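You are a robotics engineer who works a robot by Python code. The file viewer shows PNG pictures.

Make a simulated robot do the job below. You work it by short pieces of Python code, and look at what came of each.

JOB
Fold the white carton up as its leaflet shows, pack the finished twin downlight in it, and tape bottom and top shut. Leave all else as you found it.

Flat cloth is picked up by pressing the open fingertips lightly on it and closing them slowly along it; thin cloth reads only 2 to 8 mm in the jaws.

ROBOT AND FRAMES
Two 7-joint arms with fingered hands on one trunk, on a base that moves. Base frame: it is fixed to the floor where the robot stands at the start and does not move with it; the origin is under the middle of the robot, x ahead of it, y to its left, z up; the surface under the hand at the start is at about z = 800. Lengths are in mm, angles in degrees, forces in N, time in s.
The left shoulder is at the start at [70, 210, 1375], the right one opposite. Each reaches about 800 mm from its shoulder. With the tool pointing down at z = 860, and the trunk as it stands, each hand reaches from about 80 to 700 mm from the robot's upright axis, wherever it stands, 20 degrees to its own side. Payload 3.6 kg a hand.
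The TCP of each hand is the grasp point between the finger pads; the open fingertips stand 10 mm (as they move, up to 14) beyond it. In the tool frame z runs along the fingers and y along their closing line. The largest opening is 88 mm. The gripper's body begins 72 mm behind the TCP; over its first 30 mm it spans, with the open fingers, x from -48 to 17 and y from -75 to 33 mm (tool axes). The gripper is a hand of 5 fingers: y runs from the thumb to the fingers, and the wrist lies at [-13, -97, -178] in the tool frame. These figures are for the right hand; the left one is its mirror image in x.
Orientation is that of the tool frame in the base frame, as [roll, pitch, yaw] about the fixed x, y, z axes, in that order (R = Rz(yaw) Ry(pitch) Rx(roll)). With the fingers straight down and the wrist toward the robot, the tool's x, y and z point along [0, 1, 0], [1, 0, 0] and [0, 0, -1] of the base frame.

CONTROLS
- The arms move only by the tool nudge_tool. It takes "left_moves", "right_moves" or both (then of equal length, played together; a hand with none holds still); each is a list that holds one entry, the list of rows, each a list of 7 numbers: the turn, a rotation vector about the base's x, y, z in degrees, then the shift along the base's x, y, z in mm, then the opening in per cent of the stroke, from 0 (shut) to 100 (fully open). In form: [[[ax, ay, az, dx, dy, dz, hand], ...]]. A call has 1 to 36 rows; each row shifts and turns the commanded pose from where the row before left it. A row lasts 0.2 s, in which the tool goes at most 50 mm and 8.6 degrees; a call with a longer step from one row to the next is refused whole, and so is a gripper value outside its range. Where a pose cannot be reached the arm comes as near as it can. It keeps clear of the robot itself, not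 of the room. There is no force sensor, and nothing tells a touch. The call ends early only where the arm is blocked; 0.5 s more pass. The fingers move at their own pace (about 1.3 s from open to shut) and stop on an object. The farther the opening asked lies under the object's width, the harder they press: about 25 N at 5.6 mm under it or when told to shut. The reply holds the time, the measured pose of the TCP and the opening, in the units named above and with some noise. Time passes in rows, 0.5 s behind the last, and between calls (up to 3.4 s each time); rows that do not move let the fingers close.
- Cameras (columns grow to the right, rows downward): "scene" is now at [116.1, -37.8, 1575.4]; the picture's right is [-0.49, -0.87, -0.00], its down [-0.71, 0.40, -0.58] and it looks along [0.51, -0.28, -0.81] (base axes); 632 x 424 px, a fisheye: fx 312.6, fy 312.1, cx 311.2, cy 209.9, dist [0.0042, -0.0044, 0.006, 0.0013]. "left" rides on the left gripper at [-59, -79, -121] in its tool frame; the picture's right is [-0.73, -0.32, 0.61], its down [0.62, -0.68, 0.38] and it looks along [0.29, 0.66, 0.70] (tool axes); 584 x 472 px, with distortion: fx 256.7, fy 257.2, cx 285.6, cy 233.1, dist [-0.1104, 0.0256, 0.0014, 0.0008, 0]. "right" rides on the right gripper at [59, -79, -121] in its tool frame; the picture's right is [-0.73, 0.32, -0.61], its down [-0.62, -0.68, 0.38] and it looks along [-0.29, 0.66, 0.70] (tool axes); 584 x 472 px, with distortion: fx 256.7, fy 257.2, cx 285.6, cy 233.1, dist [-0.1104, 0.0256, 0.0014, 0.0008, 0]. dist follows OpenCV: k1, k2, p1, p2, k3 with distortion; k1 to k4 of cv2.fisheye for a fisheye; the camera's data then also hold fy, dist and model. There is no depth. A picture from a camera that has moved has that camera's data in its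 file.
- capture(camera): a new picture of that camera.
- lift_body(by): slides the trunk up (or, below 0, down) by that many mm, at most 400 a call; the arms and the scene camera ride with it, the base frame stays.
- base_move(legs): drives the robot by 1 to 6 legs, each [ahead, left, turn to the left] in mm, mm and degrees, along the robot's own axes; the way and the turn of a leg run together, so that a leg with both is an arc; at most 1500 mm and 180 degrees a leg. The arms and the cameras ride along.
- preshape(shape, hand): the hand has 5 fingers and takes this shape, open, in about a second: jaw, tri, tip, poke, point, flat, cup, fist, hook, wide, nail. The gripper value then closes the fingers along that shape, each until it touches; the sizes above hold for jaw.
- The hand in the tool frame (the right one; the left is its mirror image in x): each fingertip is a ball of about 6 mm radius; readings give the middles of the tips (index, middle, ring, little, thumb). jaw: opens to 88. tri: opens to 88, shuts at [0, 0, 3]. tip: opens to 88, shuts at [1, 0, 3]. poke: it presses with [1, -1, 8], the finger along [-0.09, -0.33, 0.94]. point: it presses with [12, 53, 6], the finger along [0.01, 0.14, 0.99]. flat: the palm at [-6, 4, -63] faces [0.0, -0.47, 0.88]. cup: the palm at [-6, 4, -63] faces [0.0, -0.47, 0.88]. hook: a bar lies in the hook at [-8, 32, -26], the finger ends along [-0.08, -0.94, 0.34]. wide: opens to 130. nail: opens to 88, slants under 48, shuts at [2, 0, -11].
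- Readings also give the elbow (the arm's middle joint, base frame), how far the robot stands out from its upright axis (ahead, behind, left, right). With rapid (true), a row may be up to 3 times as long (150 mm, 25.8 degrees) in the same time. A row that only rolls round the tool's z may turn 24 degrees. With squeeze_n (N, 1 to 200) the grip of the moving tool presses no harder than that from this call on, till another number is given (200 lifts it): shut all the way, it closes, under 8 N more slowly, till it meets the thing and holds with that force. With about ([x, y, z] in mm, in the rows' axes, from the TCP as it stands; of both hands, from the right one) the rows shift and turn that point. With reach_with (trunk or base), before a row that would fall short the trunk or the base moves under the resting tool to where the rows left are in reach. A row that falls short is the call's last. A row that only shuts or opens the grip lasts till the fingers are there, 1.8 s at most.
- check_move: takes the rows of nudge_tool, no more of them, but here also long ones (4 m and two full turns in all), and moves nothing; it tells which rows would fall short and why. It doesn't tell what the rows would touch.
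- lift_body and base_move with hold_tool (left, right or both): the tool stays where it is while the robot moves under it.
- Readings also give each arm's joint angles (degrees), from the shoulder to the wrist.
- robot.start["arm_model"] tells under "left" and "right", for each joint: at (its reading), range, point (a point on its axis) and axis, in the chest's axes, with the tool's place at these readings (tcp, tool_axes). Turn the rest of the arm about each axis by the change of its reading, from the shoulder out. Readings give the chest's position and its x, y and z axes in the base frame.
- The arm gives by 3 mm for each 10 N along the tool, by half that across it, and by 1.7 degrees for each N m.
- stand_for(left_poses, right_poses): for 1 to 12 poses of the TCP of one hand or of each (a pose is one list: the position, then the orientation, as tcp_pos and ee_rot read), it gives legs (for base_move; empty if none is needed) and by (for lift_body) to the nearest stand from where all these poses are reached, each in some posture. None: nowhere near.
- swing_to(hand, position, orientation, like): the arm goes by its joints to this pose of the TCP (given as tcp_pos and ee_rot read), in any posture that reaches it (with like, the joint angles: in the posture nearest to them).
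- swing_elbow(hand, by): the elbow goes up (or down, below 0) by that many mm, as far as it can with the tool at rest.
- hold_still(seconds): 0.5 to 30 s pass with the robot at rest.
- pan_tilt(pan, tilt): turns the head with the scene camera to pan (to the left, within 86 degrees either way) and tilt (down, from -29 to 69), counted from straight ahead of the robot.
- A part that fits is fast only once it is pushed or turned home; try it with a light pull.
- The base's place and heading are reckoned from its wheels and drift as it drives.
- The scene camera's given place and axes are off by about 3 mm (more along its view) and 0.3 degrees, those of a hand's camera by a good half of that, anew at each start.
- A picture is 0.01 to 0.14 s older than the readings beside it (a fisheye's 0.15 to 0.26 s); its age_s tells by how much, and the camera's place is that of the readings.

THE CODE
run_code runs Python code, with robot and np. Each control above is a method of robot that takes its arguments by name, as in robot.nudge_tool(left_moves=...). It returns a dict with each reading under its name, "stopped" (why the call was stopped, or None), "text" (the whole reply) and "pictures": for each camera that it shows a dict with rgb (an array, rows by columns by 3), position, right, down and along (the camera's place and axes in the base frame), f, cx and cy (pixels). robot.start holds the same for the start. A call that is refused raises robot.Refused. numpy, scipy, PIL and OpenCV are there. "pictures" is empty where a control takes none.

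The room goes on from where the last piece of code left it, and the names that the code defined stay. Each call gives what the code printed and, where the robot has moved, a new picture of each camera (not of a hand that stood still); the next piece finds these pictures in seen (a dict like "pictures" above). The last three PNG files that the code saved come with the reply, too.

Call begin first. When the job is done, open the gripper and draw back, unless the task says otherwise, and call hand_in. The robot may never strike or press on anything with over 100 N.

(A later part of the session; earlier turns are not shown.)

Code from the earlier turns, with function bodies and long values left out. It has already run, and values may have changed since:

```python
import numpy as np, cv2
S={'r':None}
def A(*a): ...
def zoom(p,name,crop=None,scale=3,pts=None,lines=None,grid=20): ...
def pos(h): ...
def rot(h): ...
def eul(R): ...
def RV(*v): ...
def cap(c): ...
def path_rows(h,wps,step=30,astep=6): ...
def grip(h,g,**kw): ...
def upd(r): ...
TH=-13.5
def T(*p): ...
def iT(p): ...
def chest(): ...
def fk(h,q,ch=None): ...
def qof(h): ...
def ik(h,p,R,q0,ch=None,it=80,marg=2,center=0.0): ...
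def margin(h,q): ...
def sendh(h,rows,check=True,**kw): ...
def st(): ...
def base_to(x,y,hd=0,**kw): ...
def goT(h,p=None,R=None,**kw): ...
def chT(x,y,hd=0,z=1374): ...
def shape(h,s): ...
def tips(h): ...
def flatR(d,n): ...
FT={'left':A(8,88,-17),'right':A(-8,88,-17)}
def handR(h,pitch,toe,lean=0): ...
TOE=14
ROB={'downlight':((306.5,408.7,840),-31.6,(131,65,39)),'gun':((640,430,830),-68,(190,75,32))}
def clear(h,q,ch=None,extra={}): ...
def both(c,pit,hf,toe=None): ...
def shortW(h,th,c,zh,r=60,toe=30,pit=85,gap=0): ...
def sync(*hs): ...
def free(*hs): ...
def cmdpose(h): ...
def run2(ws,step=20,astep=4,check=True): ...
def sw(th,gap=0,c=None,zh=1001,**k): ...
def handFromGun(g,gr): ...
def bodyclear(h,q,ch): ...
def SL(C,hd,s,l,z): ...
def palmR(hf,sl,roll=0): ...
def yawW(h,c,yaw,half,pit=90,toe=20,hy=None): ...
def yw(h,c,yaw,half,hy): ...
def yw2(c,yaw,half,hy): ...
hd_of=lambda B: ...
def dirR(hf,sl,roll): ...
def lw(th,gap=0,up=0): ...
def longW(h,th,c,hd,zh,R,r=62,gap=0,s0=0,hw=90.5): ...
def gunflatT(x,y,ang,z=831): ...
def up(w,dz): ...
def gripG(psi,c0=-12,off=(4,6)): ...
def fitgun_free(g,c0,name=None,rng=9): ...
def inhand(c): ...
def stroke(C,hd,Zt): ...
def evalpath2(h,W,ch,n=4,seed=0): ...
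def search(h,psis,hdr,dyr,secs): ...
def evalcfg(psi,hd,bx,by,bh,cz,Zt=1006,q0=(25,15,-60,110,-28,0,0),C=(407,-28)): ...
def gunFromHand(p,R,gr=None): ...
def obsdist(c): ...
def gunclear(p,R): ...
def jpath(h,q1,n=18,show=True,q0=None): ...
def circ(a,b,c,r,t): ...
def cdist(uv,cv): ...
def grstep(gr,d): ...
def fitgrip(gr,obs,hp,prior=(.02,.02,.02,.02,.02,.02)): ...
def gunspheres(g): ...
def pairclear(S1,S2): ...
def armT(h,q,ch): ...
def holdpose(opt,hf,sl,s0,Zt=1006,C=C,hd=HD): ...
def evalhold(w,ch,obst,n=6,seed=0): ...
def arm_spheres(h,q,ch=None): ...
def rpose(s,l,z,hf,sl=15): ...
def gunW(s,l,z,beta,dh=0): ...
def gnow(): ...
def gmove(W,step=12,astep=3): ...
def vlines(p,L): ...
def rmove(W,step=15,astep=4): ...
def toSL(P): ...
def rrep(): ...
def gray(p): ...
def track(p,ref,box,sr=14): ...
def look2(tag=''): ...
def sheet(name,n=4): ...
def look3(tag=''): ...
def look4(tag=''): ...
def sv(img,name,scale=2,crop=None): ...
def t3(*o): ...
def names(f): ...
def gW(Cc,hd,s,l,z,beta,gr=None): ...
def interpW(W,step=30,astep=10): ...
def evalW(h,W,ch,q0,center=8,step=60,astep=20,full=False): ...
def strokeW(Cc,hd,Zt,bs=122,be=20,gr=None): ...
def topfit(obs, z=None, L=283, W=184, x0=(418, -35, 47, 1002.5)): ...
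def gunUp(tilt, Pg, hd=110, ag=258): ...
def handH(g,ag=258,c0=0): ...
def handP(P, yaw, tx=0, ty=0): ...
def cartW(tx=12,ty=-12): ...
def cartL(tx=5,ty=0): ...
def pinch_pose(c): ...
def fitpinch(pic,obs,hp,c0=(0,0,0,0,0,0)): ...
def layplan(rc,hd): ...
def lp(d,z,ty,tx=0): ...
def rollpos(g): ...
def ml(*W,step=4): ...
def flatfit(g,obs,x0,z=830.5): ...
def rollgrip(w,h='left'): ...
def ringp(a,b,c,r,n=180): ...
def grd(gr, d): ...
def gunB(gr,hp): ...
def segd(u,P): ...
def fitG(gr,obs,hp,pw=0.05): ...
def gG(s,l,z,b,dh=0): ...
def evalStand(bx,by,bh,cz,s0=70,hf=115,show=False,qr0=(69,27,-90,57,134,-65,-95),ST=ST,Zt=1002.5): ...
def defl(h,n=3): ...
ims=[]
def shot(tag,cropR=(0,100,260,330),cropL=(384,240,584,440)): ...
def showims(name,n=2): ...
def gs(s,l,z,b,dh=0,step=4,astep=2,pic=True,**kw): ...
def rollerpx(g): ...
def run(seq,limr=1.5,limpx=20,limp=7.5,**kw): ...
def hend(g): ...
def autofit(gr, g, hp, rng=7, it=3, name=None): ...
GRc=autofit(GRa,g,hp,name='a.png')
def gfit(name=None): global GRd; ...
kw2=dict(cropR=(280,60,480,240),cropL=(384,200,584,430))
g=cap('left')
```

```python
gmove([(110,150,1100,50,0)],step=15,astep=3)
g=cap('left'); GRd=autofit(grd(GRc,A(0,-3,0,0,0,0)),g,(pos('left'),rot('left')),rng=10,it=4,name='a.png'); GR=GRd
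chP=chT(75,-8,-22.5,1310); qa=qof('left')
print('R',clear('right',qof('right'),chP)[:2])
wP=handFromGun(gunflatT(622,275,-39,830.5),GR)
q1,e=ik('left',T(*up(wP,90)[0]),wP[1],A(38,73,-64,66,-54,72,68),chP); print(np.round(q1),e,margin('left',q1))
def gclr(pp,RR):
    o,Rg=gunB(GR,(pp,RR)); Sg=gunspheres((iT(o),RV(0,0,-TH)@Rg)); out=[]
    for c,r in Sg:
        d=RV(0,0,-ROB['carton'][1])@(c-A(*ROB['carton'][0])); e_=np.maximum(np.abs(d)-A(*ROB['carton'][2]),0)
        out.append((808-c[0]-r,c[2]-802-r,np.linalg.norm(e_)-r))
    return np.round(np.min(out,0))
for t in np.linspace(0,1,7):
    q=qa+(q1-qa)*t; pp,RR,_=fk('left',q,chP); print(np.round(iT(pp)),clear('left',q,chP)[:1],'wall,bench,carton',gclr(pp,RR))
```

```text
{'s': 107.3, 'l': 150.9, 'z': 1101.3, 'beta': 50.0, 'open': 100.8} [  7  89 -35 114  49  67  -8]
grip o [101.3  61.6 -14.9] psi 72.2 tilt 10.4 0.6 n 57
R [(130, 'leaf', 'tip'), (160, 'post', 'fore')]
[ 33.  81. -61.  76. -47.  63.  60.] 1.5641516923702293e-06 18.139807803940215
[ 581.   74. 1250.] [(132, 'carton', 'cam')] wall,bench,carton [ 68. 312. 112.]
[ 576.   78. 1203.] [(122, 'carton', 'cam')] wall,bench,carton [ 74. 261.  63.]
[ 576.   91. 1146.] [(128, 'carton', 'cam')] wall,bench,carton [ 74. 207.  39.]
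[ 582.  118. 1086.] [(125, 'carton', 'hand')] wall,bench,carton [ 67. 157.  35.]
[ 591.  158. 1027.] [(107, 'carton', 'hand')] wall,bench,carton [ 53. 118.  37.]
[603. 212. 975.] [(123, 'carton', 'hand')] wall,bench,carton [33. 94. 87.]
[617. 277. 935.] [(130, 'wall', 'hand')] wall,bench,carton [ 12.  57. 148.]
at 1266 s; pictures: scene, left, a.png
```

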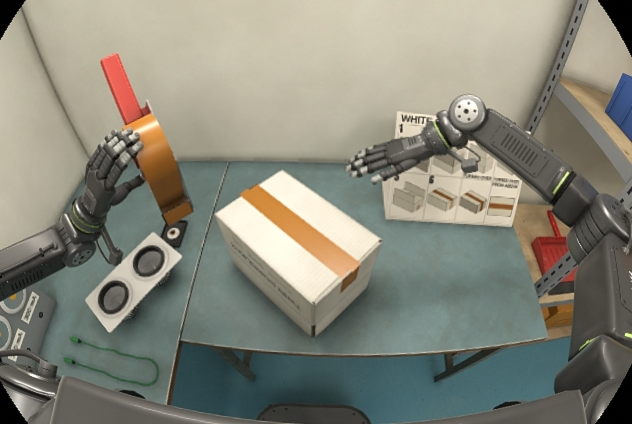

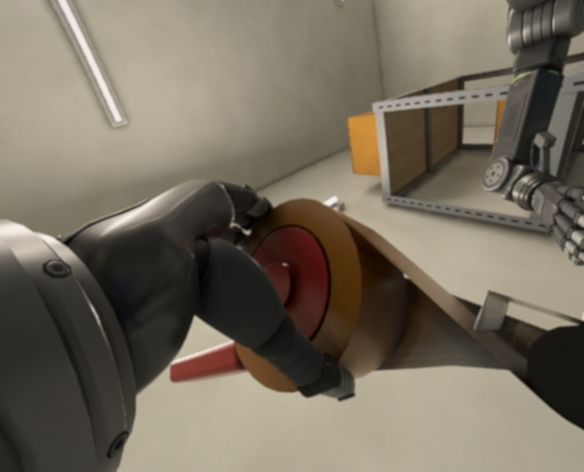

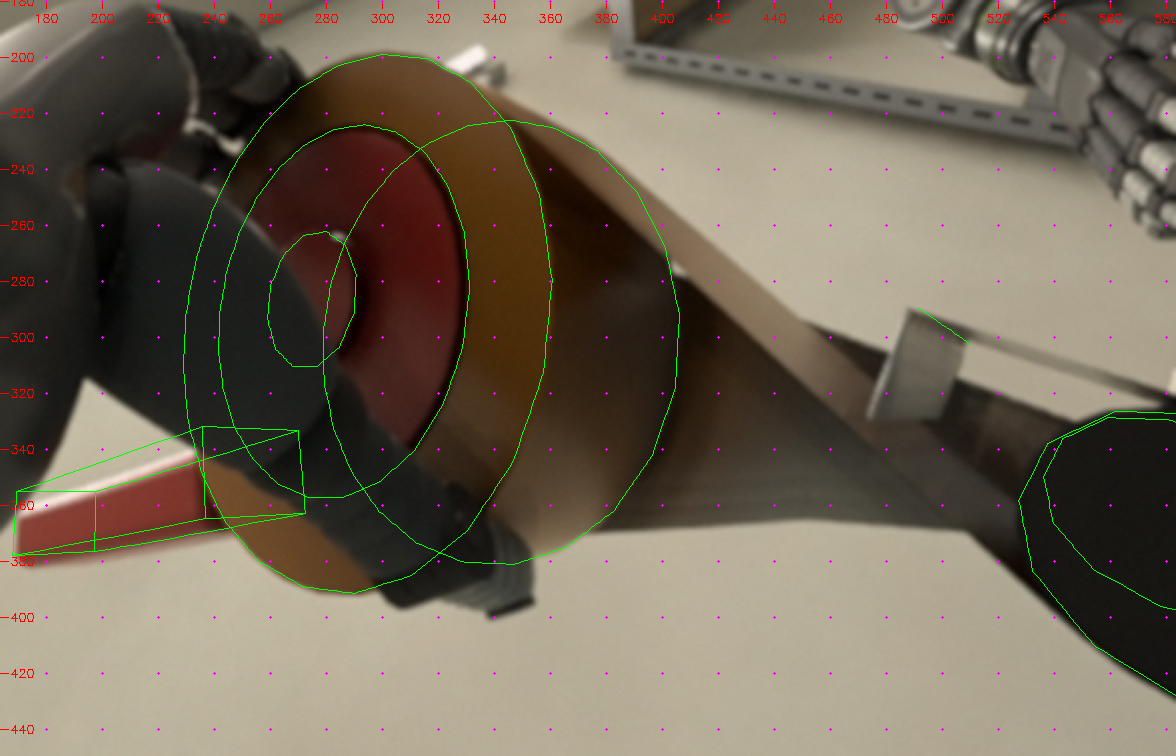

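```python
upd(robot.lift_body(by=float(1310-chest()[0][2]))); base_to(75,-10,-22.5); upd(robot.pan_tilt(pan=32,tilt=50)); st()
w1=(A(590,270,1200),rot('left')); w2=(A(590,270,1050),rot('left')); w3=up(wP,70)
r=evalW('left',[(iT(pos('left')),rot('left')),w1,w2,w3],chest(),qof('left'),center=0,full=True,step=80,astep=15)
for k in r:
    pp,RR,_=fk('left',k[0]); print(np.round(iT(pp)),np.round(k[0]).astype(int),round(k[1],1),round(k[2]),clear('left',k[0])[:1],gclr(pp,RR))
```

```text
left T [ 590.6   60.2 1247.6] z [ 0.49 -0.87  0.07] y [-0.48 -0.2   0.86] open 100.8 wide q [ 14  89 -42 114  49  68  -8] elbT [ 368.  425. 1293.]
right T [ 536.8 -348.6 1090.7] z [ 0.05  0.12 -0.99] y [0.39 0.91 0.14] open 0.0 flat q [ 77  43 -79  79 119 -66 -63] elbT [ 206. -498. 1261.]
baseT [ 81.57 -12.92] hd -23.1 chest z 1310.1 t 1271.5
[ 591.   60. 1248.] [ 14  88 -42 114  48  66  -7] 0.0 15 [(129, 'carton', 'cam')] [ 58. 309. 111.]
[ 590.  130. 1232.] [ 64  94 -98 107  45  79  -2] 0.0 2 [(143, 'carton', 'cam')] [ 59. 293. 103.]
[ 588.  199. 1219.] [ 123  109 -145   99   28   79   18] 6.8 2 [(172, 'carton', 'cam')] [ 60. 280. 123.]
[ 604.  246. 1197.] [ 158  135 -145   88   -5   79   52] 33.6 2 [(169, 'downlight', 'upper')] [ 39. 261. 142.]
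[ 586.  256. 1140.] [ 150  138 -145   88   -7   79   45] 43.9 2 [(147, 'downlight', 'fore')] [ 57. 201. 122.]
[ 584.  255. 1078.] [ 153  145 -145   84  -18   79   45] 70.3 2 [(102, 'downlight', 'fore')] [ 57. 139. 119.]
[ 584.  257. 1048.] [ 151  141 -145   83  -28   79   46] 61.7 2 [(102, 'downlight', 'cam')] [ 49. 110. 115.]
[ 585.  263. 1022.] [ 151  137 -145   83  -38   79   48] 52.6 2 [(106, 'downlight', 'cam')] [ 42.  91. 115.]
[587. 268. 997.] [ 152  134 -145   84  -50   79   53] 46.1 2 [(115, 'downlight', 'cam')] [ 36.  79. 120.]
[588. 275. 975.] [ 153  134 -145   87  -64   79   59] 45.8 2 [(125, 'downlight', 'cam')] [ 32.  74. 126.]
[585. 282. 954.] [ 154  135 -145   91  -78   79   65] 54.9 2 [(132, 'downlight', 'cam')] [ 33.  73. 132.]
[580. 294. 936.] [ 154  137 -145   96  -91   79   70] 73.9 2 [(131, 'downlight', 'cam')] [ 36.  59. 139.]
at 1271 s; pictures: scene, right, left
```

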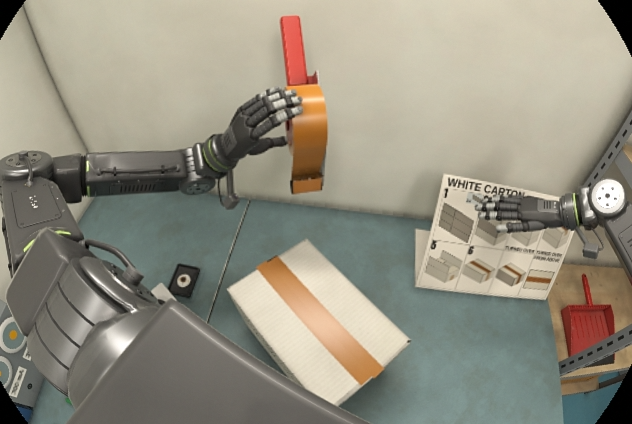

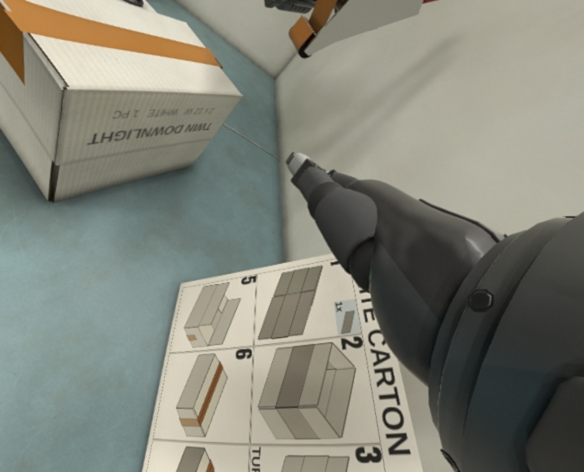

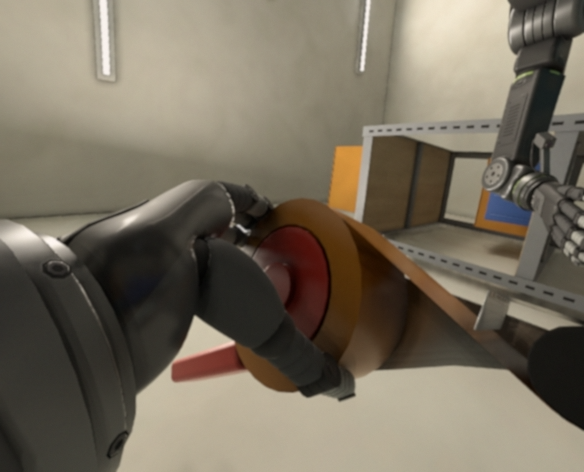

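```python
qa=qof('left'); wH=(wP[0]+A(-15,10,75),wP[1])
q1,e=ik('left',T(*wH[0]),wH[1],A(33,81,-61,76,-47,63,60)); print(np.round(q1),e)
Wj=[];mn=[]
for t in np.linspace(0,1,19)[1:]:
    q=qa+(q1-qa)*t; pp,RR,_=fk('left',q); pp=pp+T(0,25*np.sin(np.pi*t),0)*1.0; Wj.append((pp,RR)); mn.append(gclr(pp,RR))
print(np.min(mn,0))
if np.min(mn)>20:
    sendh('left',path_rows('left',Wj,step=15,astep=3)); print(S['r']['left_opening'])
    g=cap('left'); GRd=autofit(GR,g,(pos('left'),rot('left')),rng=10,it=4,name='a.png')
```

```text
[ 28.  84. -63.  78. -42.  59.  54.] 3.639296532933298e-05
[27. 42. 38.]
100.0
grip o [101.2  64.3 -14.3] psi 73.4 tilt 16.0 -1.0 n 52
at 1279 s; pictures: scene, left, a.png
```

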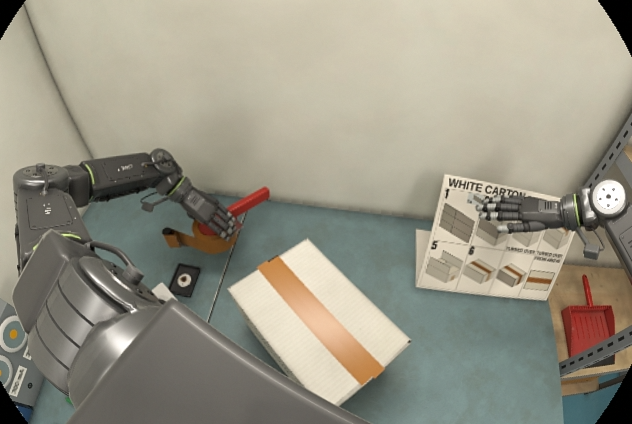

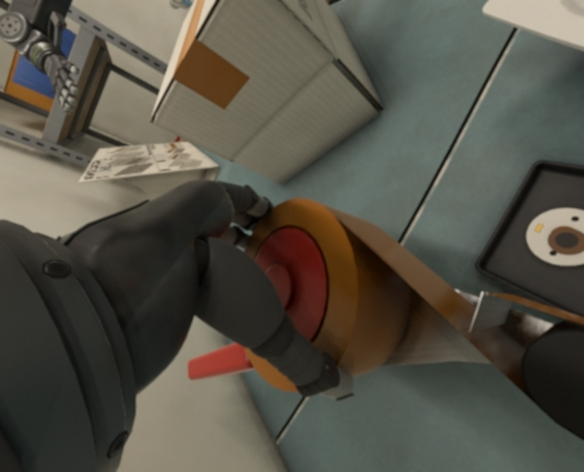

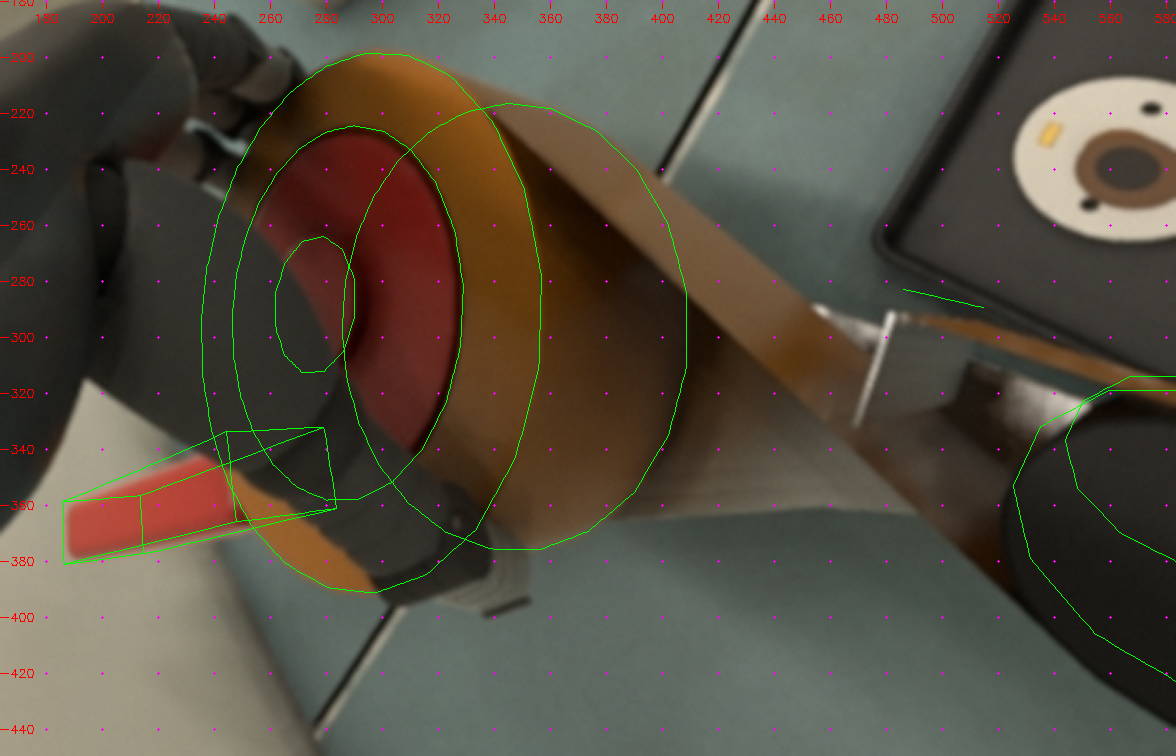

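```python
wP=handFromGun(gunflatT(621,275,-39,830.5),GRc); print(wP[0])
sync('left'); goT('left',*up(wP,25),step=10,astep=2); goT('left',*up(wP,1),step=4)
print(S['r']['left_opening'],defl('left',1))
grip('left',100); goT('left',*up(wP,90),step=12); free()
g=cap('left'); zoom(g,'a.png',crop=(170,200,584,450),scale=2.8,grid=20)
```

```text
[615.3  276.69 846.2 ]
99.6 (array([ 0.6 , -0.91,  0.7 ]), array([-0.25,  0.12, -0.04]))
at 1287 s; pictures: scene, left, a.png
```

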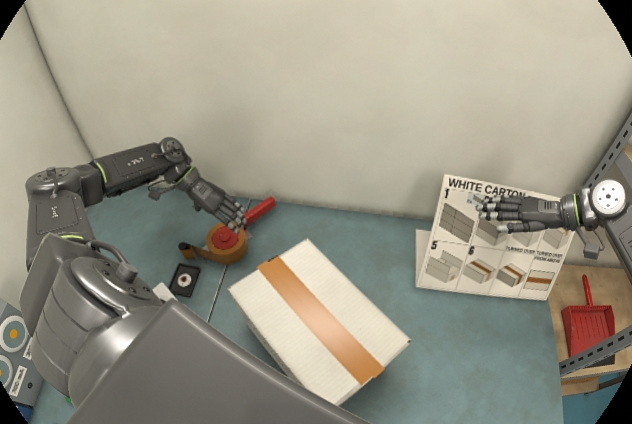

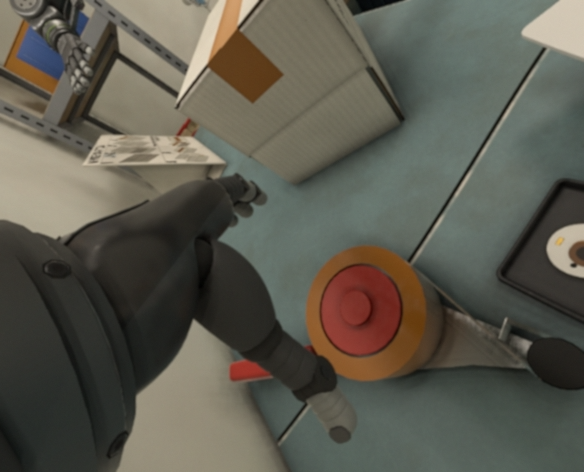

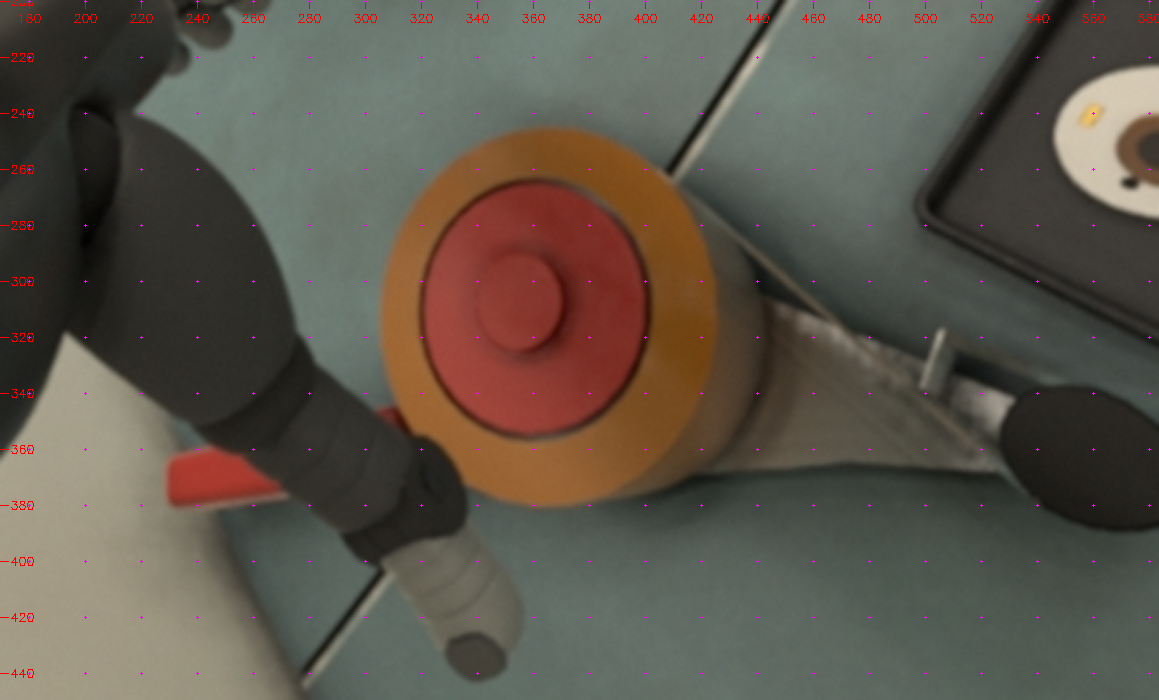

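```python
cF=flatfit(g,[((106.7,59.6,-27.5),(354.5,307)),((0,0,-25),(559,362))],(621,274,-39))
goT('left',A(560,330,1090),RV(0,0,25)@rot('left'))
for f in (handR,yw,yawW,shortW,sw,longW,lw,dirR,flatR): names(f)
print('TOE',TOE)
c=A(392,0,945)
def desc(w,h):
    tip=w[0]+iT(w[1]@FT[h]); fd=iT(w[1]@A(0,0.88,0.47)); pn=iT(w[1]@A(0,-0.47,0.88)); wr=w[0]+iT(w[1]@A(13 if h=='left' else -13,-97,-178))
    return 'tip %s fing %s palm %s wrist %s'%(np.round(tip),np.round(fd,2),np.round(pn,2),np.round(wr))
for pit in (0,90):
    b=both(c,pit,147); print(pit,desc(b[0],'left'),'\n  ',desc(b[1],'right'))
b=yw2(c,-40,147,-20); print(desc(b[0],'left'),'\n  ',desc(b[1],'right'))
```

```text
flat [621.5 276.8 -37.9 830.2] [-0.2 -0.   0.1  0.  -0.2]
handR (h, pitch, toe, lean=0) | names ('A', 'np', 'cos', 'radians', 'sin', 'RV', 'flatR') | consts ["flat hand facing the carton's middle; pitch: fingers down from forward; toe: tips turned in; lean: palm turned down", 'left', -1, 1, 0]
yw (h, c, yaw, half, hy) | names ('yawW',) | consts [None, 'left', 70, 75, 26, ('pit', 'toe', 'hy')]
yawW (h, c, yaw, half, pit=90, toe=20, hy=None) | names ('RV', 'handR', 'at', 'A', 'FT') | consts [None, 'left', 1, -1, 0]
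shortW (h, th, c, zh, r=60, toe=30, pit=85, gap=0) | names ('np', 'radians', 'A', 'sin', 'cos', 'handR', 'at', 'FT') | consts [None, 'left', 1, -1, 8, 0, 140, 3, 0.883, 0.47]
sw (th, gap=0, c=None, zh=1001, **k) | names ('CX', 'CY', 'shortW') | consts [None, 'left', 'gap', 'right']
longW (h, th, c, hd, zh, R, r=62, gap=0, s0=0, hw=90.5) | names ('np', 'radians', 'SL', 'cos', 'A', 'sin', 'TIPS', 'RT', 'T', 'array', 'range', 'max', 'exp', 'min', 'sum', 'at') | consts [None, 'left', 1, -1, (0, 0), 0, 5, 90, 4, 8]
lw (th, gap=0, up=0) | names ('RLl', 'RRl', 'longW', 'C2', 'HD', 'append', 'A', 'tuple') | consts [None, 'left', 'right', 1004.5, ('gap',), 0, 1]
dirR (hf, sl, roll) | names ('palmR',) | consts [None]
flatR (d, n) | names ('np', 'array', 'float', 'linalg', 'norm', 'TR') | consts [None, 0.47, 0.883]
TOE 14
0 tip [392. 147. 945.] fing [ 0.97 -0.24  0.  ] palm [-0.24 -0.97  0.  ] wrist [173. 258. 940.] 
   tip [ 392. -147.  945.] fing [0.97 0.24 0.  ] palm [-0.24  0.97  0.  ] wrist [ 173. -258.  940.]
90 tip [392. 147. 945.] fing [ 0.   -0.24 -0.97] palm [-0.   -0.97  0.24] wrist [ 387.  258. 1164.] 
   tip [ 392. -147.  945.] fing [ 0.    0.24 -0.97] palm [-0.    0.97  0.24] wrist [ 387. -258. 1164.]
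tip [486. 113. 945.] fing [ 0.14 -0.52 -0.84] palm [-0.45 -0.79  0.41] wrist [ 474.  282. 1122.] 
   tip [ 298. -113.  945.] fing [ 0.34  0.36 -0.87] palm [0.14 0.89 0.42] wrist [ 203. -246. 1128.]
at 1289 s; pictures: scene, left
```

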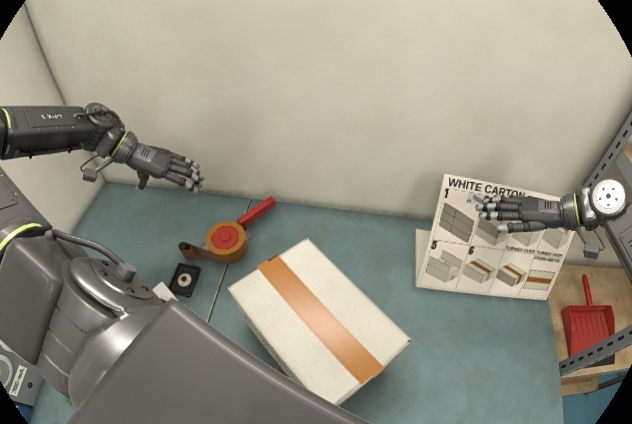

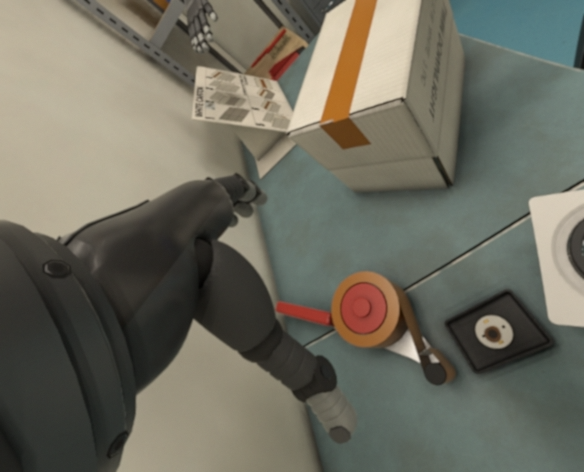

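```python
upd(robot.lift_body(by=float(1385-chest()[0][2]))); shape('left','flat')
chF=chT(-84,-45,0,1385); print(clear('left',qof('left'),chF)[:2],clear('right',qof('right'),chF)[:2])
base_to(-84,-45,0); upd(robot.pan_tilt(pan=0,tilt=52)); st()
pC=cap('scene'); zoom(pC,'a.png',crop=(200,160,420,370),scale=4.5,grid=10)
cA=A(380,13,946); cB_=A(392,-40,946)
seq=[yw2(cA+A(0,0,130),-42,170,-21),yw2(cA,-42,147,-21),yw2(cB_,0,141,0),both(cB_,90,175),both(cB_,0,175),both(cB_,0,141),both(cB_+A(0,0,50),45,141),both(A(392,-40,894),90,141),both(A(392,-40,894),0,141),both(A(392,-40,930),45,141),both(A(392,-40,860),90,141)]
for i,h in enumerate(('left','right')):
    qn=qof(h)
    for seed in (qn,A(qn[0],qn[1],qn[2],qn[3],qn[4]-180*np.sign(qn[4]),-qn[5],qn[6]-180*np.sign(qn[6]))):
        r=evalW(h,[k[i] for k in seq],chest(),seed,center=2,full=True,step=80,astep=15)
        print(h,np.round(r[0][0]).astype(int),'max err',round(max(k[1] for k in r),1),'min margin',round(min(k[2] for k in r)),'q5',round(min(k[0][4] for k in r)),round(max(k[0][4] for k in r)),'q6',round(min(k[0][5] for k in r)),round(max(k[0][5] for k in r)),'q7',round(min(k[0][6] for k in r)),round(max(k[0][6] for k in r)))
```

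```text
[(291, 'boxesL', 'hand'), (297, 'carton', 'tip')] [(191, 'carton', 'tip'), (205, 'post', 'upper')]
left T [ 218.5  461.2 1165.5] z [ 0.09  0.02 -1.  ] y [ 0.47 -0.88  0.03] open 0.0 flat q [ 24 118 -62 101 -17  53  68] elbT [ -57.  447. 1504.]
right T [ 466.7 -170.6 1167.4] z [-0.    0.14 -0.99] y [-0.01  0.99  0.14] open 0.0 flat q [ 77  42 -79  79 119 -66 -63] elbT [ 224. -441. 1336.]
baseT [-88.51 -44.7 ] hd 0.1 chest z 1384.1 t 1295.8
left [-64 145  10  92  51  46 170] max err 325.1 min margin 2 q5 51 162 q6 -3 76 q7 26 170
left [-64 134  36  89 162 -46  59] max err 325.1 min margin 2 q5 69 162 q6 -46 76 q7 26 170
right [  73   67 -108  142   29  -25 -161] max err 19.6 min margin 2 q5 -125 29 q6 -54 30 q7 -161 -100
right [  74   67 -109  142 -151   25   20] max err 40.5 min margin 2 q5 -162 -7 q6 -53 70 q7 -146 42
at 1296 s; pictures: scene, right, left, a.png
```

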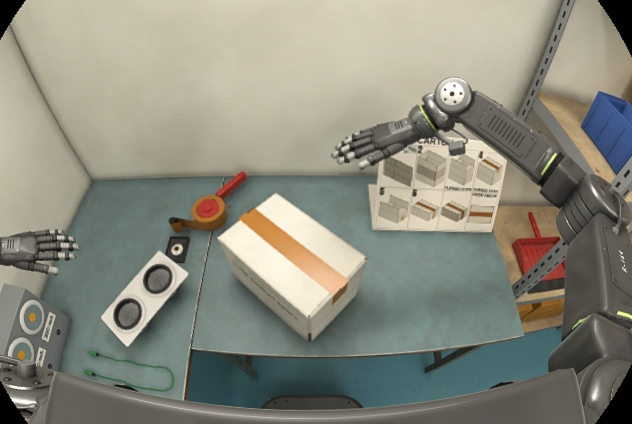

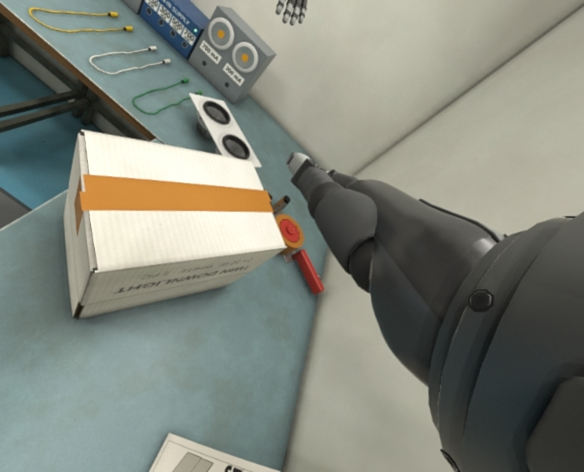

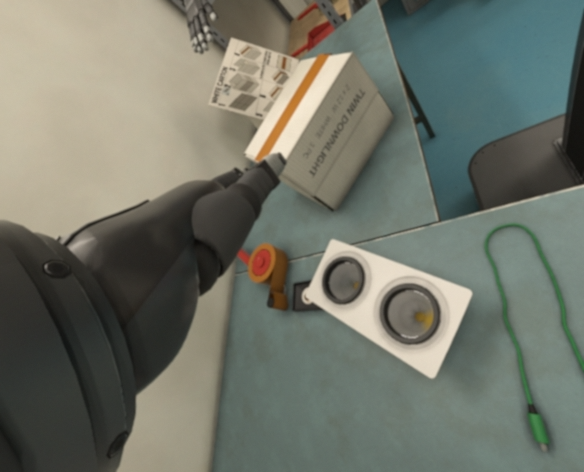

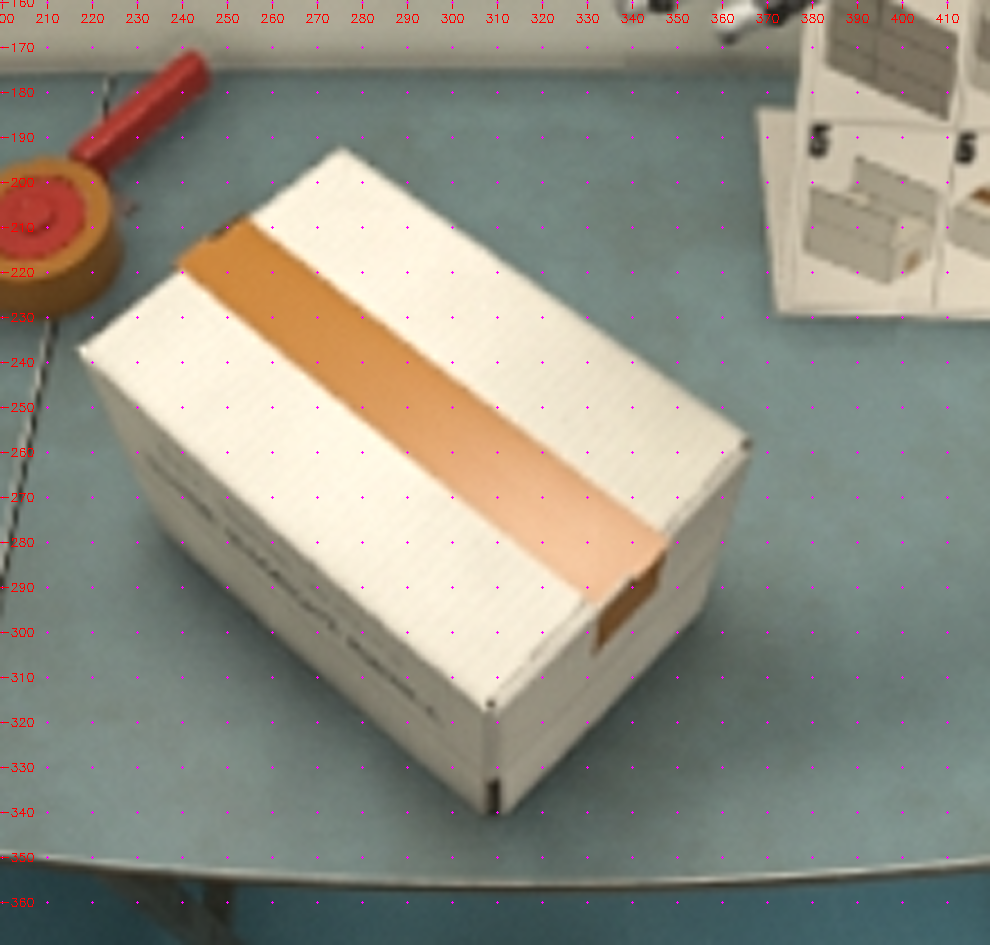

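```python
cc=topfit([(pC,[(308.5,318),(217,237),(275.5,192.5),(367,257)])],z=998,x0=(385,21,48,1000))
C=A(cc[0]-4,cc[1]-1.5);HD=cc[2];ROB['carton']=((C[0],C[1],902),HD,(142,92.5,101))
cA=A(C[0],C[1],946); cB_=A(392,-40,946); yA=HD-1.5-90
seq=[yw2(cA+A(0,0,130),yA,170,yA/2),yw2(cA,yA,147,yA/2),yw2(cB_,0,141,0),both(cB_,90,175),both(cB_,0,175),both(cB_,0,141),both(cB_+A(0,0,50),45,141),both(A(392,-40,894),90,141),both(A(392,-40,894),0,141),both(A(392,-40,930),45,141),both(A(392,-40,860),90,141)]
for i,h in enumerate(('left','right')):
    for seed in ((40,45,-60,90,60,-20,20),(40,45,-60,90,-60,20,40),(40,45,-60,90,-120,20,140),(40,45,-60,90,120,-20,-60),(40,45,-60,90,30,-20,-100),(40,45,-60,90,-30,20,-40)):
        r=evalW(h,[k[i] for k in seq],chest(),seed,center=2,full=True,step=80,astep=15)
        print(h,np.round(r[0][0]).astype(int),'max err',round(max(k[1] for k in r),1),'min margin',round(min(k[2] for k in r)),'q5',round(min(k[0][4] for k in r)),round(max(k[0][4] for k in r)),'q6',round(min(k[0][5] for k in r)),round(max(k[0][5] for k in r)),'q7',round(min(k[0][6] for k in r)),round(max(k[0][6] for k in r)), 'worst at',int(np.argmin([k[2] for k in r])),len(r))
```

```text
top [395.8   7.7  48.5 998.2] res [ 0.6  0.4  1.3 -0.2 -0.7 -0.6 -1.2  0.4  0.2]
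left [ 67  41 -72  59 128 -78  65] max err 0.0 min margin 3 q5 26 154 q6 -78 52 q7 34 115 worst at 0 32
left [  71   42  -80   59  -46   76 -117] max err 0.0 min margin 5 q5 -143 -9 q6 -53 76 q7 -145 -57 worst at 0 32
left [ 100   44 -145   87   41   37  170] max err 110.6 min margin 2 q5 15 125 q6 -69 51 q7 64 170 worst at 0 32
left [ 74  42 -86  59 138 -74  61] max err 0.0 min margin 7 q5 23 154 q6 -74 52 q7 34 119 worst at 0 32
left [  86   41 -111   59  -22   69 -127] max err 0.0 min margin 6 q5 -126 0 q6 -62 69 q7 -148 -82 worst at 18 32
left [  70   42  -78   59  -48   77 -116] max err 0.0 min margin 4 q5 -143 -9 q6 -53 77 q7 -145 -58 worst at 0 32
right [ -4  40 -19 142  56 -64 146] max err 14.0 min margin 2 q5 47 159 q6 -70 61 q7 29 146 worst at 0 32
right [  52   69  -85  142 -140   31    5] max err 40.5 min margin 2 q5 -162 -7 q6 -53 70 q7 -146 42 worst at 0 32
right [  87   65 -122  142 -160   24   32] max err 40.5 min margin 2 q5 -162 -7 q6 -53 70 q7 -146 42 worst at 0 32
right [ 104   56 -145  142  162   24   74] max err 16.1 min margin 2 q5 15 162 q6 -70 50 q7 65 129 worst at 0 32
right [  74   68 -108  142   30  -26 -161] max err 14.0 min margin 2 q5 -125 30 q6 -54 30 q7 -161 -100 worst at 0 32
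right [ 107   56 -145  142  -10  -22 -112] max err 14.0 min margin 2 q5 -125 1 q6 -61 36 q7 -149 -84 worst at 0 32
at 1296 s; pictures: none, as the robot has not moved
```

```python
def holdW(c,yaw,pit,half,toe=14,hy=None):
    return tuple(yawW(h,A(*c),yaw,half,pit=pit,toe=toe,hy=(yaw if hy is None else hy)) for h in ('left','right'))
print(desc(holdW((392,0,945),-15,0,147)[0],'left')); print(desc(holdW((392,0,945),0,0,147)[0],'left'))
def flipseq(cB,yB):
    x,y=cB
    return [holdW(cA+A(0,0,70),yA,75,185,26,(yA+yB)/2),holdW(cA,yA,75,147,26,(yA+yB)/2),holdW((x,y,950),yB,75,141,26),holdW((x,y,946),yB,75,175),holdW((x,y,946),yB,0,175),holdW((x,y,946),yB,0,141),holdW((x,y,995),yB,45,141),holdW((x,y,894),yB,90,141),holdW((x,y,894),yB,0,141),holdW((x,y,930),yB,45,141),holdW((x,y,860),yB,90,141)]
for cfg,cB,yB in (((-88,-45,0,1385),(392,-40),0),((-88,-10,-12,1385),(385,-90),-12),((-100,-10,-8,1385),(390,-60),-12)):
    ch=chT(*cfg); seq=flipseq(cB,yB); print(cfg)
    for i,h,seeds in ((0,'left',((74,42,-86,59,138,-74,61),(74,42,-86,59,-42,74,-119))),(1,'right',((74,68,-108,130,0,-26,-130),(74,68,-108,130,150,26,60)))):
        for seed in seeds:
            r=evalW(h,[k[i] for k in seq],ch,seed,center=2,full=True,step=80,astep=15)
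            print(' ',h,np.round(r[0][0]).astype(int),'max err',round(max(k[1] for k in r),1),'min margin',round(min(k[2] for k in r)),'q5',round(min(k[0][4] for k in r)),round(max(k[0][4] for k in r)),'q6',round(min(k[0][5] for k in r)),round(max(k[0][5] for k in r)),'q7',round(min(k[0][6] for k in r)),round(max(k[0][6] for k in r)), 'worst at',int(np.argmin([k[2] for k in r])),len(r))
```

```text
tip [430. 142. 945.] fing [ 0.87 -0.48  0.  ] palm [-0.48 -0.87  0.  ] wrist [248. 306. 940.]
tip [392. 147. 945.] fing [ 0.97 -0.24  0.  ] palm [-0.24 -0.97  0.  ] wrist [173. 258. 940.]
(-88, -45, 0, 1385)
  left [  78   29 -113   35  162  -79   47] max err 2.5 min margin 2 q5 17 162 q6 -79 52 q7 38 128 worst at 0 30
  left [  82   26 -132   33    0   79 -138] max err 262.3 min margin 2 q5 -121 4 q6 -54 79 q7 -170 -78 worst at 0 30
  right [  67   64 -116  140   -2  -31 -136] max err 0.0 min margin 4 q5 -126 7 q6 -53 27 q7 -156 -99 worst at 0 30
  right [  87   57 -139  140  161   34   67] max err 0.0 min margin 3 q5 12 161 q6 -69 50 q7 67 135 worst at 0 30
(-88, -10, -12, 1385)
  left [ 66  48 -84  51 139 -79  55] max err 0.0 min margin 2 q5 37 139 q6 -79 43 q7 -43 106 worst at 0 29
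  left [  68   48  -88   51  -38   78 -126] max err 306.7 min margin 2 q5 -131 3 q6 -47 78 q7 -170 -78 worst at 21 29
  right [  74   55 -118  135    3  -29 -137] max err 0.0 min margin 6 q5 -123 9 q6 -53 26 q7 -156 -103 worst at 17 30
  right [  94   43 -142  135  159   32   79] max err 0.0 min margin 5 q5 5 159 q6 -67 46 q7 79 140 worst at 0 30
(-100, -10, -8, 1385)
  left [  78   36 -114   39  162  -79   46] max err 2.7 min margin 2 q5 68 162 q6 -79 -10 q7 -42 100 worst at 0 29
  left [  84   33 -134   38    0   79 -140] max err 278.9 min margin 2 q5 -119 0 q6 7 79 q7 -170 -81 worst at 0 29
  right [  72   59 -117  136    3  -29 -137] max err 0.0 min margin 5 q5 -113 15 q6 -56 22 q7 -156 -110 worst at 17 30
  right [  93   49 -142  135  160   32   77] max err 0.0 min margin 3 q5 81 160 q6 -26 64 q7 31 118 worst at 5 30
at 1296 s; pictures: none, as the robot has not moved
```

```python
def flipseq(cB):
    x,y=cB
    return [yw2(cA+A(0,0,60),yA,175,-15),yw2(cA,yA,147,-18),yw2(A(x,y,950),0,141,0),holdW((x,y,946),0,70,175),both(A(x,y,946),0,175),both(A(x,y,946),0,141),both(A(x,y,995),45,141),both(A(x,y,894),90,141),both(A(x,y,894),0,141),both(A(x,y,930),45,141),both(A(x,y,860),90,141)]
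for cfg,cB in (((-88,-45,0,1385),(392,-40)),((-88,-20,0,1395),(392,-20)),((-88,-20,-5,1395),(392,-50))):
    ch=chT(*cfg); seq=flipseq(cB); print(cfg)
    for i,h,seeds in ((0,'left',((74,42,-86,59,138,-74,61),(74,42,-86,59,-42,74,-119))),(1,'right',((74,68,-108,130,0,-26,-130),(74,68,-108,130,150,26,60)))):
        for seed in seeds:
            r=evalW(h,[k[i] for k in seq],ch,seed,center=2,full=True,step=80,astep=15)
            print(' ',h,np.round(r[0][0]).astype(int),'err',round(max(k[1] for k in r),1),[round(k[2]) for k in r])
```

```text
(-88, -45, 0, 1385)
  left [ 61  39 -75  54 131 -69  60] err 0.0 [12, 12, 31, 46, 40, 37, 38, 43, 51, 43, 47, 44, 32, 25, 34, 29, 18, 33, 49, 50, 55, 47, 29, 50, 45, 21, 10, 15, 21]
  left [  66   40  -85   54  -41   67 -122] err 253.7 [14, 14, 35, 46, 40, 37, 23, 18, 19, 19, 25, 41, 32, 25, 26, 18, 11, 27, 43, 50, 16, 2, 2, 2, 33, 36, 27, 18, 10]
  right [  78   61 -125  134    1  -19 -140] err 0.0 [10, 22, 23, 23, 9, 23, 38, 43, 45, 29, 32, 44, 30, 16, 19, 5, 6, 15, 31, 41, 55, 46, 28, 48, 45, 26, 27, 14, 10]
  right [  92   54 -143  134  155   22   73] err 0.0 [4, 13, 24, 31, 32, 37, 38, 43, 51, 45, 48, 44, 32, 24, 33, 32, 21, 36, 50, 50, 55, 50, 31, 53, 45, 36, 33, 21, 12]
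(-88, -20, 0, 1395)
  left [ 60  37 -75  55 130 -67  62] err 0.0 [14, 14, 32, 48, 42, 39, 40, 45, 53, 42, 46, 46, 33, 26, 35, 29, 18, 34, 50, 52, 57, 45, 27, 49, 47, 24, 11, 15, 21]
  left [  65   38  -84   55  -43   64 -121] err 185.9 [17, 17, 37, 48, 41, 39, 23, 19, 20, 20, 25, 41, 33, 26, 26, 18, 11, 27, 44, 52, 13, 2, 2, 2, 32, 38, 31, 21, 12]
  right [  79   65 -128  132   -2  -14 -140] err 196.2 [12, 23, 25, 27, 12, 27, 40, 45, 46, 30, 32, 46, 32, 17, 20, 7, 6, 16, 34, 36, 11, 2, 2, 2, 30, 38, 30, 20, 12]
  right [  90   60 -142  132  152   16   71] err 0.0 [5, 16, 31, 32, 37, 39, 40, 45, 54, 42, 45, 46, 34, 26, 35, 32, 20, 35, 52, 53, 58, 45, 27, 48, 47, 27, 14, 16, 21]
(-88, -20, -5, 1395)
  left [ 57  46 -74  62 131 -64  62] err 0.0 [17, 17, 37, 43, 37, 34, 32, 41, 50, 46, 49, 43, 30, 23, 31, 34, 23, 39, 48, 49, 54, 56, 35, 58, 44, 35, 40, 28, 17]
  left [  62   47  -83   62  -42   61 -120] err 0.0 [20, 20, 41, 43, 30, 22, 10, 13, 16, 17, 24, 40, 30, 23, 21, 15, 9, 26, 43, 45, 54, 45, 28, 49, 37, 19, 22, 15, 6]
  right [  82   57 -129  129    0  -13 -138] err 256.6 [15, 26, 23, 27, 16, 32, 36, 12, 2, 2, 2, 2, 29, 18, 13, 9, 6, 22, 38, 53, 11, 2, 2, 2, 25, 36, 26, 17, 9]
  right [  92   52 -142  129  149   15   77] err 0.0 [5, 14, 35, 32, 46, 44, 45, 49, 44, 28, 32, 50, 37, 13, 12, 18, 23, 35, 44, 57, 50, 38, 23, 37, 51, 42, 37, 24, 13]
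at 1296 s; pictures: none, as the robot has not moved
```

```python
def jcheck(h,q1,n=9,other=None):
    qa=qof(h); m=[]
    for t in np.linspace(0,1,n):
        q=qa+(q1-qa)*t; c=clear(h,q)[0]; m.append((tuple(np.round(iT(fk(h,q)[0])).astype(int)),c,round(pairclear(armT(h,q,None)[3:],armT('left' if h=='right' else 'right',qof('left' if h=='right' else 'right'),None)[3:]))))
    for k in m: print('  ',[int(v) for v in k[0]],k[1],k[2])
def swing(h,w,q):
    upd(robot.swing_to(hand=h,position=[float(v) for v in T(*w[0])],orientation=[float(v) for v in eul(w[1])],like=[float(v) for v in q]))
wI=holdW((400,-20,1070),0,55,250,14)
wL=wI[0]; wR=wI[1]
qL,e=ik('left',T(*wL[0]),wL[1],A(50,45,-70,80,100,-40,70),center=4); print(np.round(qL),e); jcheck('left',qL)
qR,e=ik('right',T(*wR[0]),wR[1],A(60,45,-80,100,110,-20,70),center=4); print(np.round(qR),e); jcheck('right',qR)
seq=flipseq((392,-40))
for i,(h,q,w) in enumerate((('left',qL,wL),('right',qR,wR))):
    r=evalW(h,[w]+[k[i] for k in seq[:3]],chest(),q,center=0,full=True,step=50,astep=10); print(h,[round(k[2]) for k in r],[clear(h,k[0])[0][0] for k in r],np.round(r[-1][0]))
```

```text
[ 38.  84. -61. 117. 110. -28.  86.] 4.007865800701653e-08
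   [217, 463, 1165] (287, 'boxesL', 'hand') 499
   [276, 427, 1172] (291, 'carton', 'tip') 459
   [324, 404, 1182] (295, 'carton', 'tip') 445
   [361, 389, 1185] (300, 'boxesL', 'hand') 449
   [385, 372, 1178] (296, 'carton', 'fing') 447
   [397, 347, 1163] (265, 'carton', 'hand') 439
   [397, 307, 1146] (216, 'carton', 'fing') 416
   [384, 254, 1136] (147, 'carton', 'tip') 374
   [360, 192, 1141] (79, 'carton', 'tip') 319
[ 60.  81. -85. 121.  95. -23. 104.] 1.6711737075328235e-07
   [465, -169, 1168] (186, 'carton', 'tip') 499
   [450, -184, 1153] (171, 'carton', 'tip') 519
   [435, -195, 1141] (162, 'carton', 'tip') 543
   [420, -202, 1132] (157, 'carton', 'tip') 568
   [407, -208, 1128] (154, 'carton', 'fing') 590
   [395, -214, 1126] (146, 'carton', 'fing') 613
   [384, -219, 1129] (135, 'carton', 'tip') 636
   [372, -225, 1134] (124, 'carton', 'tip') 647
   [360, -232, 1141] (117, 'carton', 'tip') 648
left [27, 38, 30, 19, 8, 8, 9, 28, 46] [79, 50, 30, 20, 16, 2, -11, -52, -48] [ 35.  57. -65.  98. 110. -35.  86.]
right [23, 18, 14, 11, 2, 3, 2, 23, 37, 40] [117, 77, 47, 34, 22, 4, -10, -13, -9, 13] [ 52.  58. -86.  96. 124. -31.  83.]
at 1296 s; pictures: none, as the robot has not moved
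```

```python
swing('left',wL,qL); swing('right',wR,qR); st()
W1=yw2(cA+A(0,0,70),yA,200,-12); W2=yw2(cA+A(0,0,5),yA,172,-17)
run2([W1,W2]); st()
def tipsSL(h): return np.round(toSL(tips(h)),1)
print(tipsSL('left'),tipsSL('right'))
```

```text
left T [ 360.4  192.1 1142.3] z [ 0.14 -0.97 -0.2 ] y [ 0.56  0.25 -0.79] open 0.0 flat q [ 34  84 -57 117 110 -28  86] elbT [  26.  467. 1347.]
right T [ 359.7 -232.4 1141.6] z [ 0.14  0.97 -0.2 ] y [ 0.56 -0.24 -0.8 ] open 0.0 flat q [ 59  81 -84 122  93 -23 105] elbT [  54. -552. 1350.]
baseT [-88.51 -44.7 ] hd 0.1 chest z 1384.8 t 1301.5
left T [ 481.8  120.4 1035.3] z [-0.28 -0.96 -0.03] y [ 0.33 -0.07 -0.94] open 0.0 flat q [ 53  30 -59  40 118 -77  53] elbT [ 212.  303. 1232.]
right T [ 265.7  -95.8 1036.5] z [ 0.25  0.97 -0.04] y [ 0.24 -0.1  -0.97] open 0.0 flat q [ 17  59 -65 127  37 -26 163] elbT [  50. -504. 1215.]
baseT [-88.51 -44.7 ] hd 0.1 chest z 1383.1 t 1305.5
[[ 182.1  -15.9  963.4]
 [ 172.5   -2.7  948.7]
 [ 166.3   15.6  949.9]
 [ 165.1   41.3  960. ]
 [ 202.2  -18.4 1004.1]] [[-166.1   -9.9  962.2]
 [-171.5    5.1  949.1]
 [-182.5   20.7  951.1]
 [-201.6   37.   964.9]
 [-176.4  -32.1 1000.9]]
at 1305 s; pictures: scene, right, left
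```

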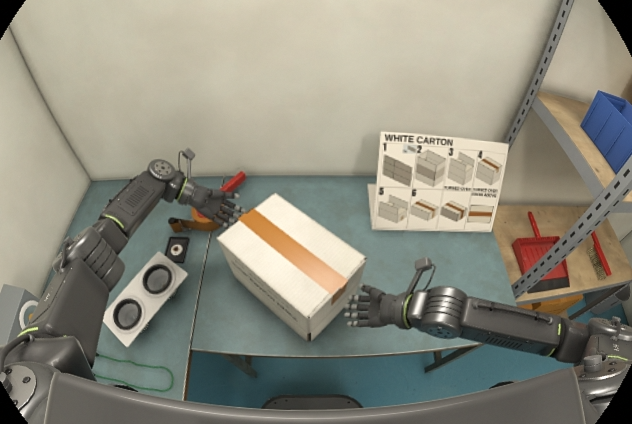

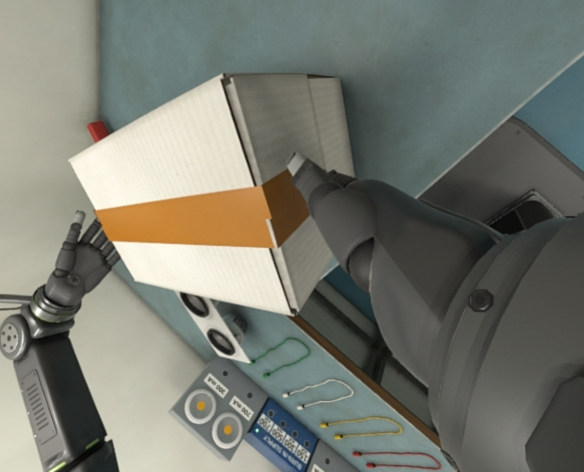

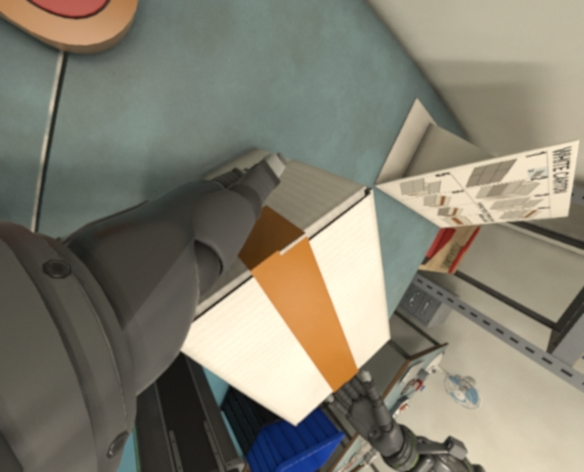

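```python
sync()
run2([yw2(cA,yA,148,-18)],step=6); print(tipsSL('left'),tipsSL('right'))
ws=[]
for t in (0.15,0.5):
    c=cA+(A(392,-40,946)-cA)*t+A(0,0,6); ws.append(yw2(c,yA*(1-t),148-7*t,-18*(1-t)))
run2(ws,step=8,astep=2); print(np.round(tips('left')),np.round(tips('right')))
```

```text
[[ 160.7  -15.9  959.9]
 [ 151.6   -2.5  945. ]
 [ 147.8   15.4  944.6]
 [ 147.6   41.8  955.5]
 [ 179.7  -18.7 1001.1]] [[-148.8  -12.4  957.9]
 [-150.     3.6  946.4]
 [-160.8   19.4  948.4]
 [-179.6   35.9  962.2]
 [-155.2  -33.4  998.3]]
[[ 460.  121.  964.]
 [ 445.  120.  950.]
 [ 426.  125.  950.]
 [ 403.  136.  963.]
 [ 473.  136. 1006.]] [[ 354. -160.  962.]
 [ 339. -155.  948.]
 [ 319. -156.  951.]
 [ 295. -162.  965.]
 [ 366. -181. 1001.]]
at 1310 s; pictures: scene, right, left
```

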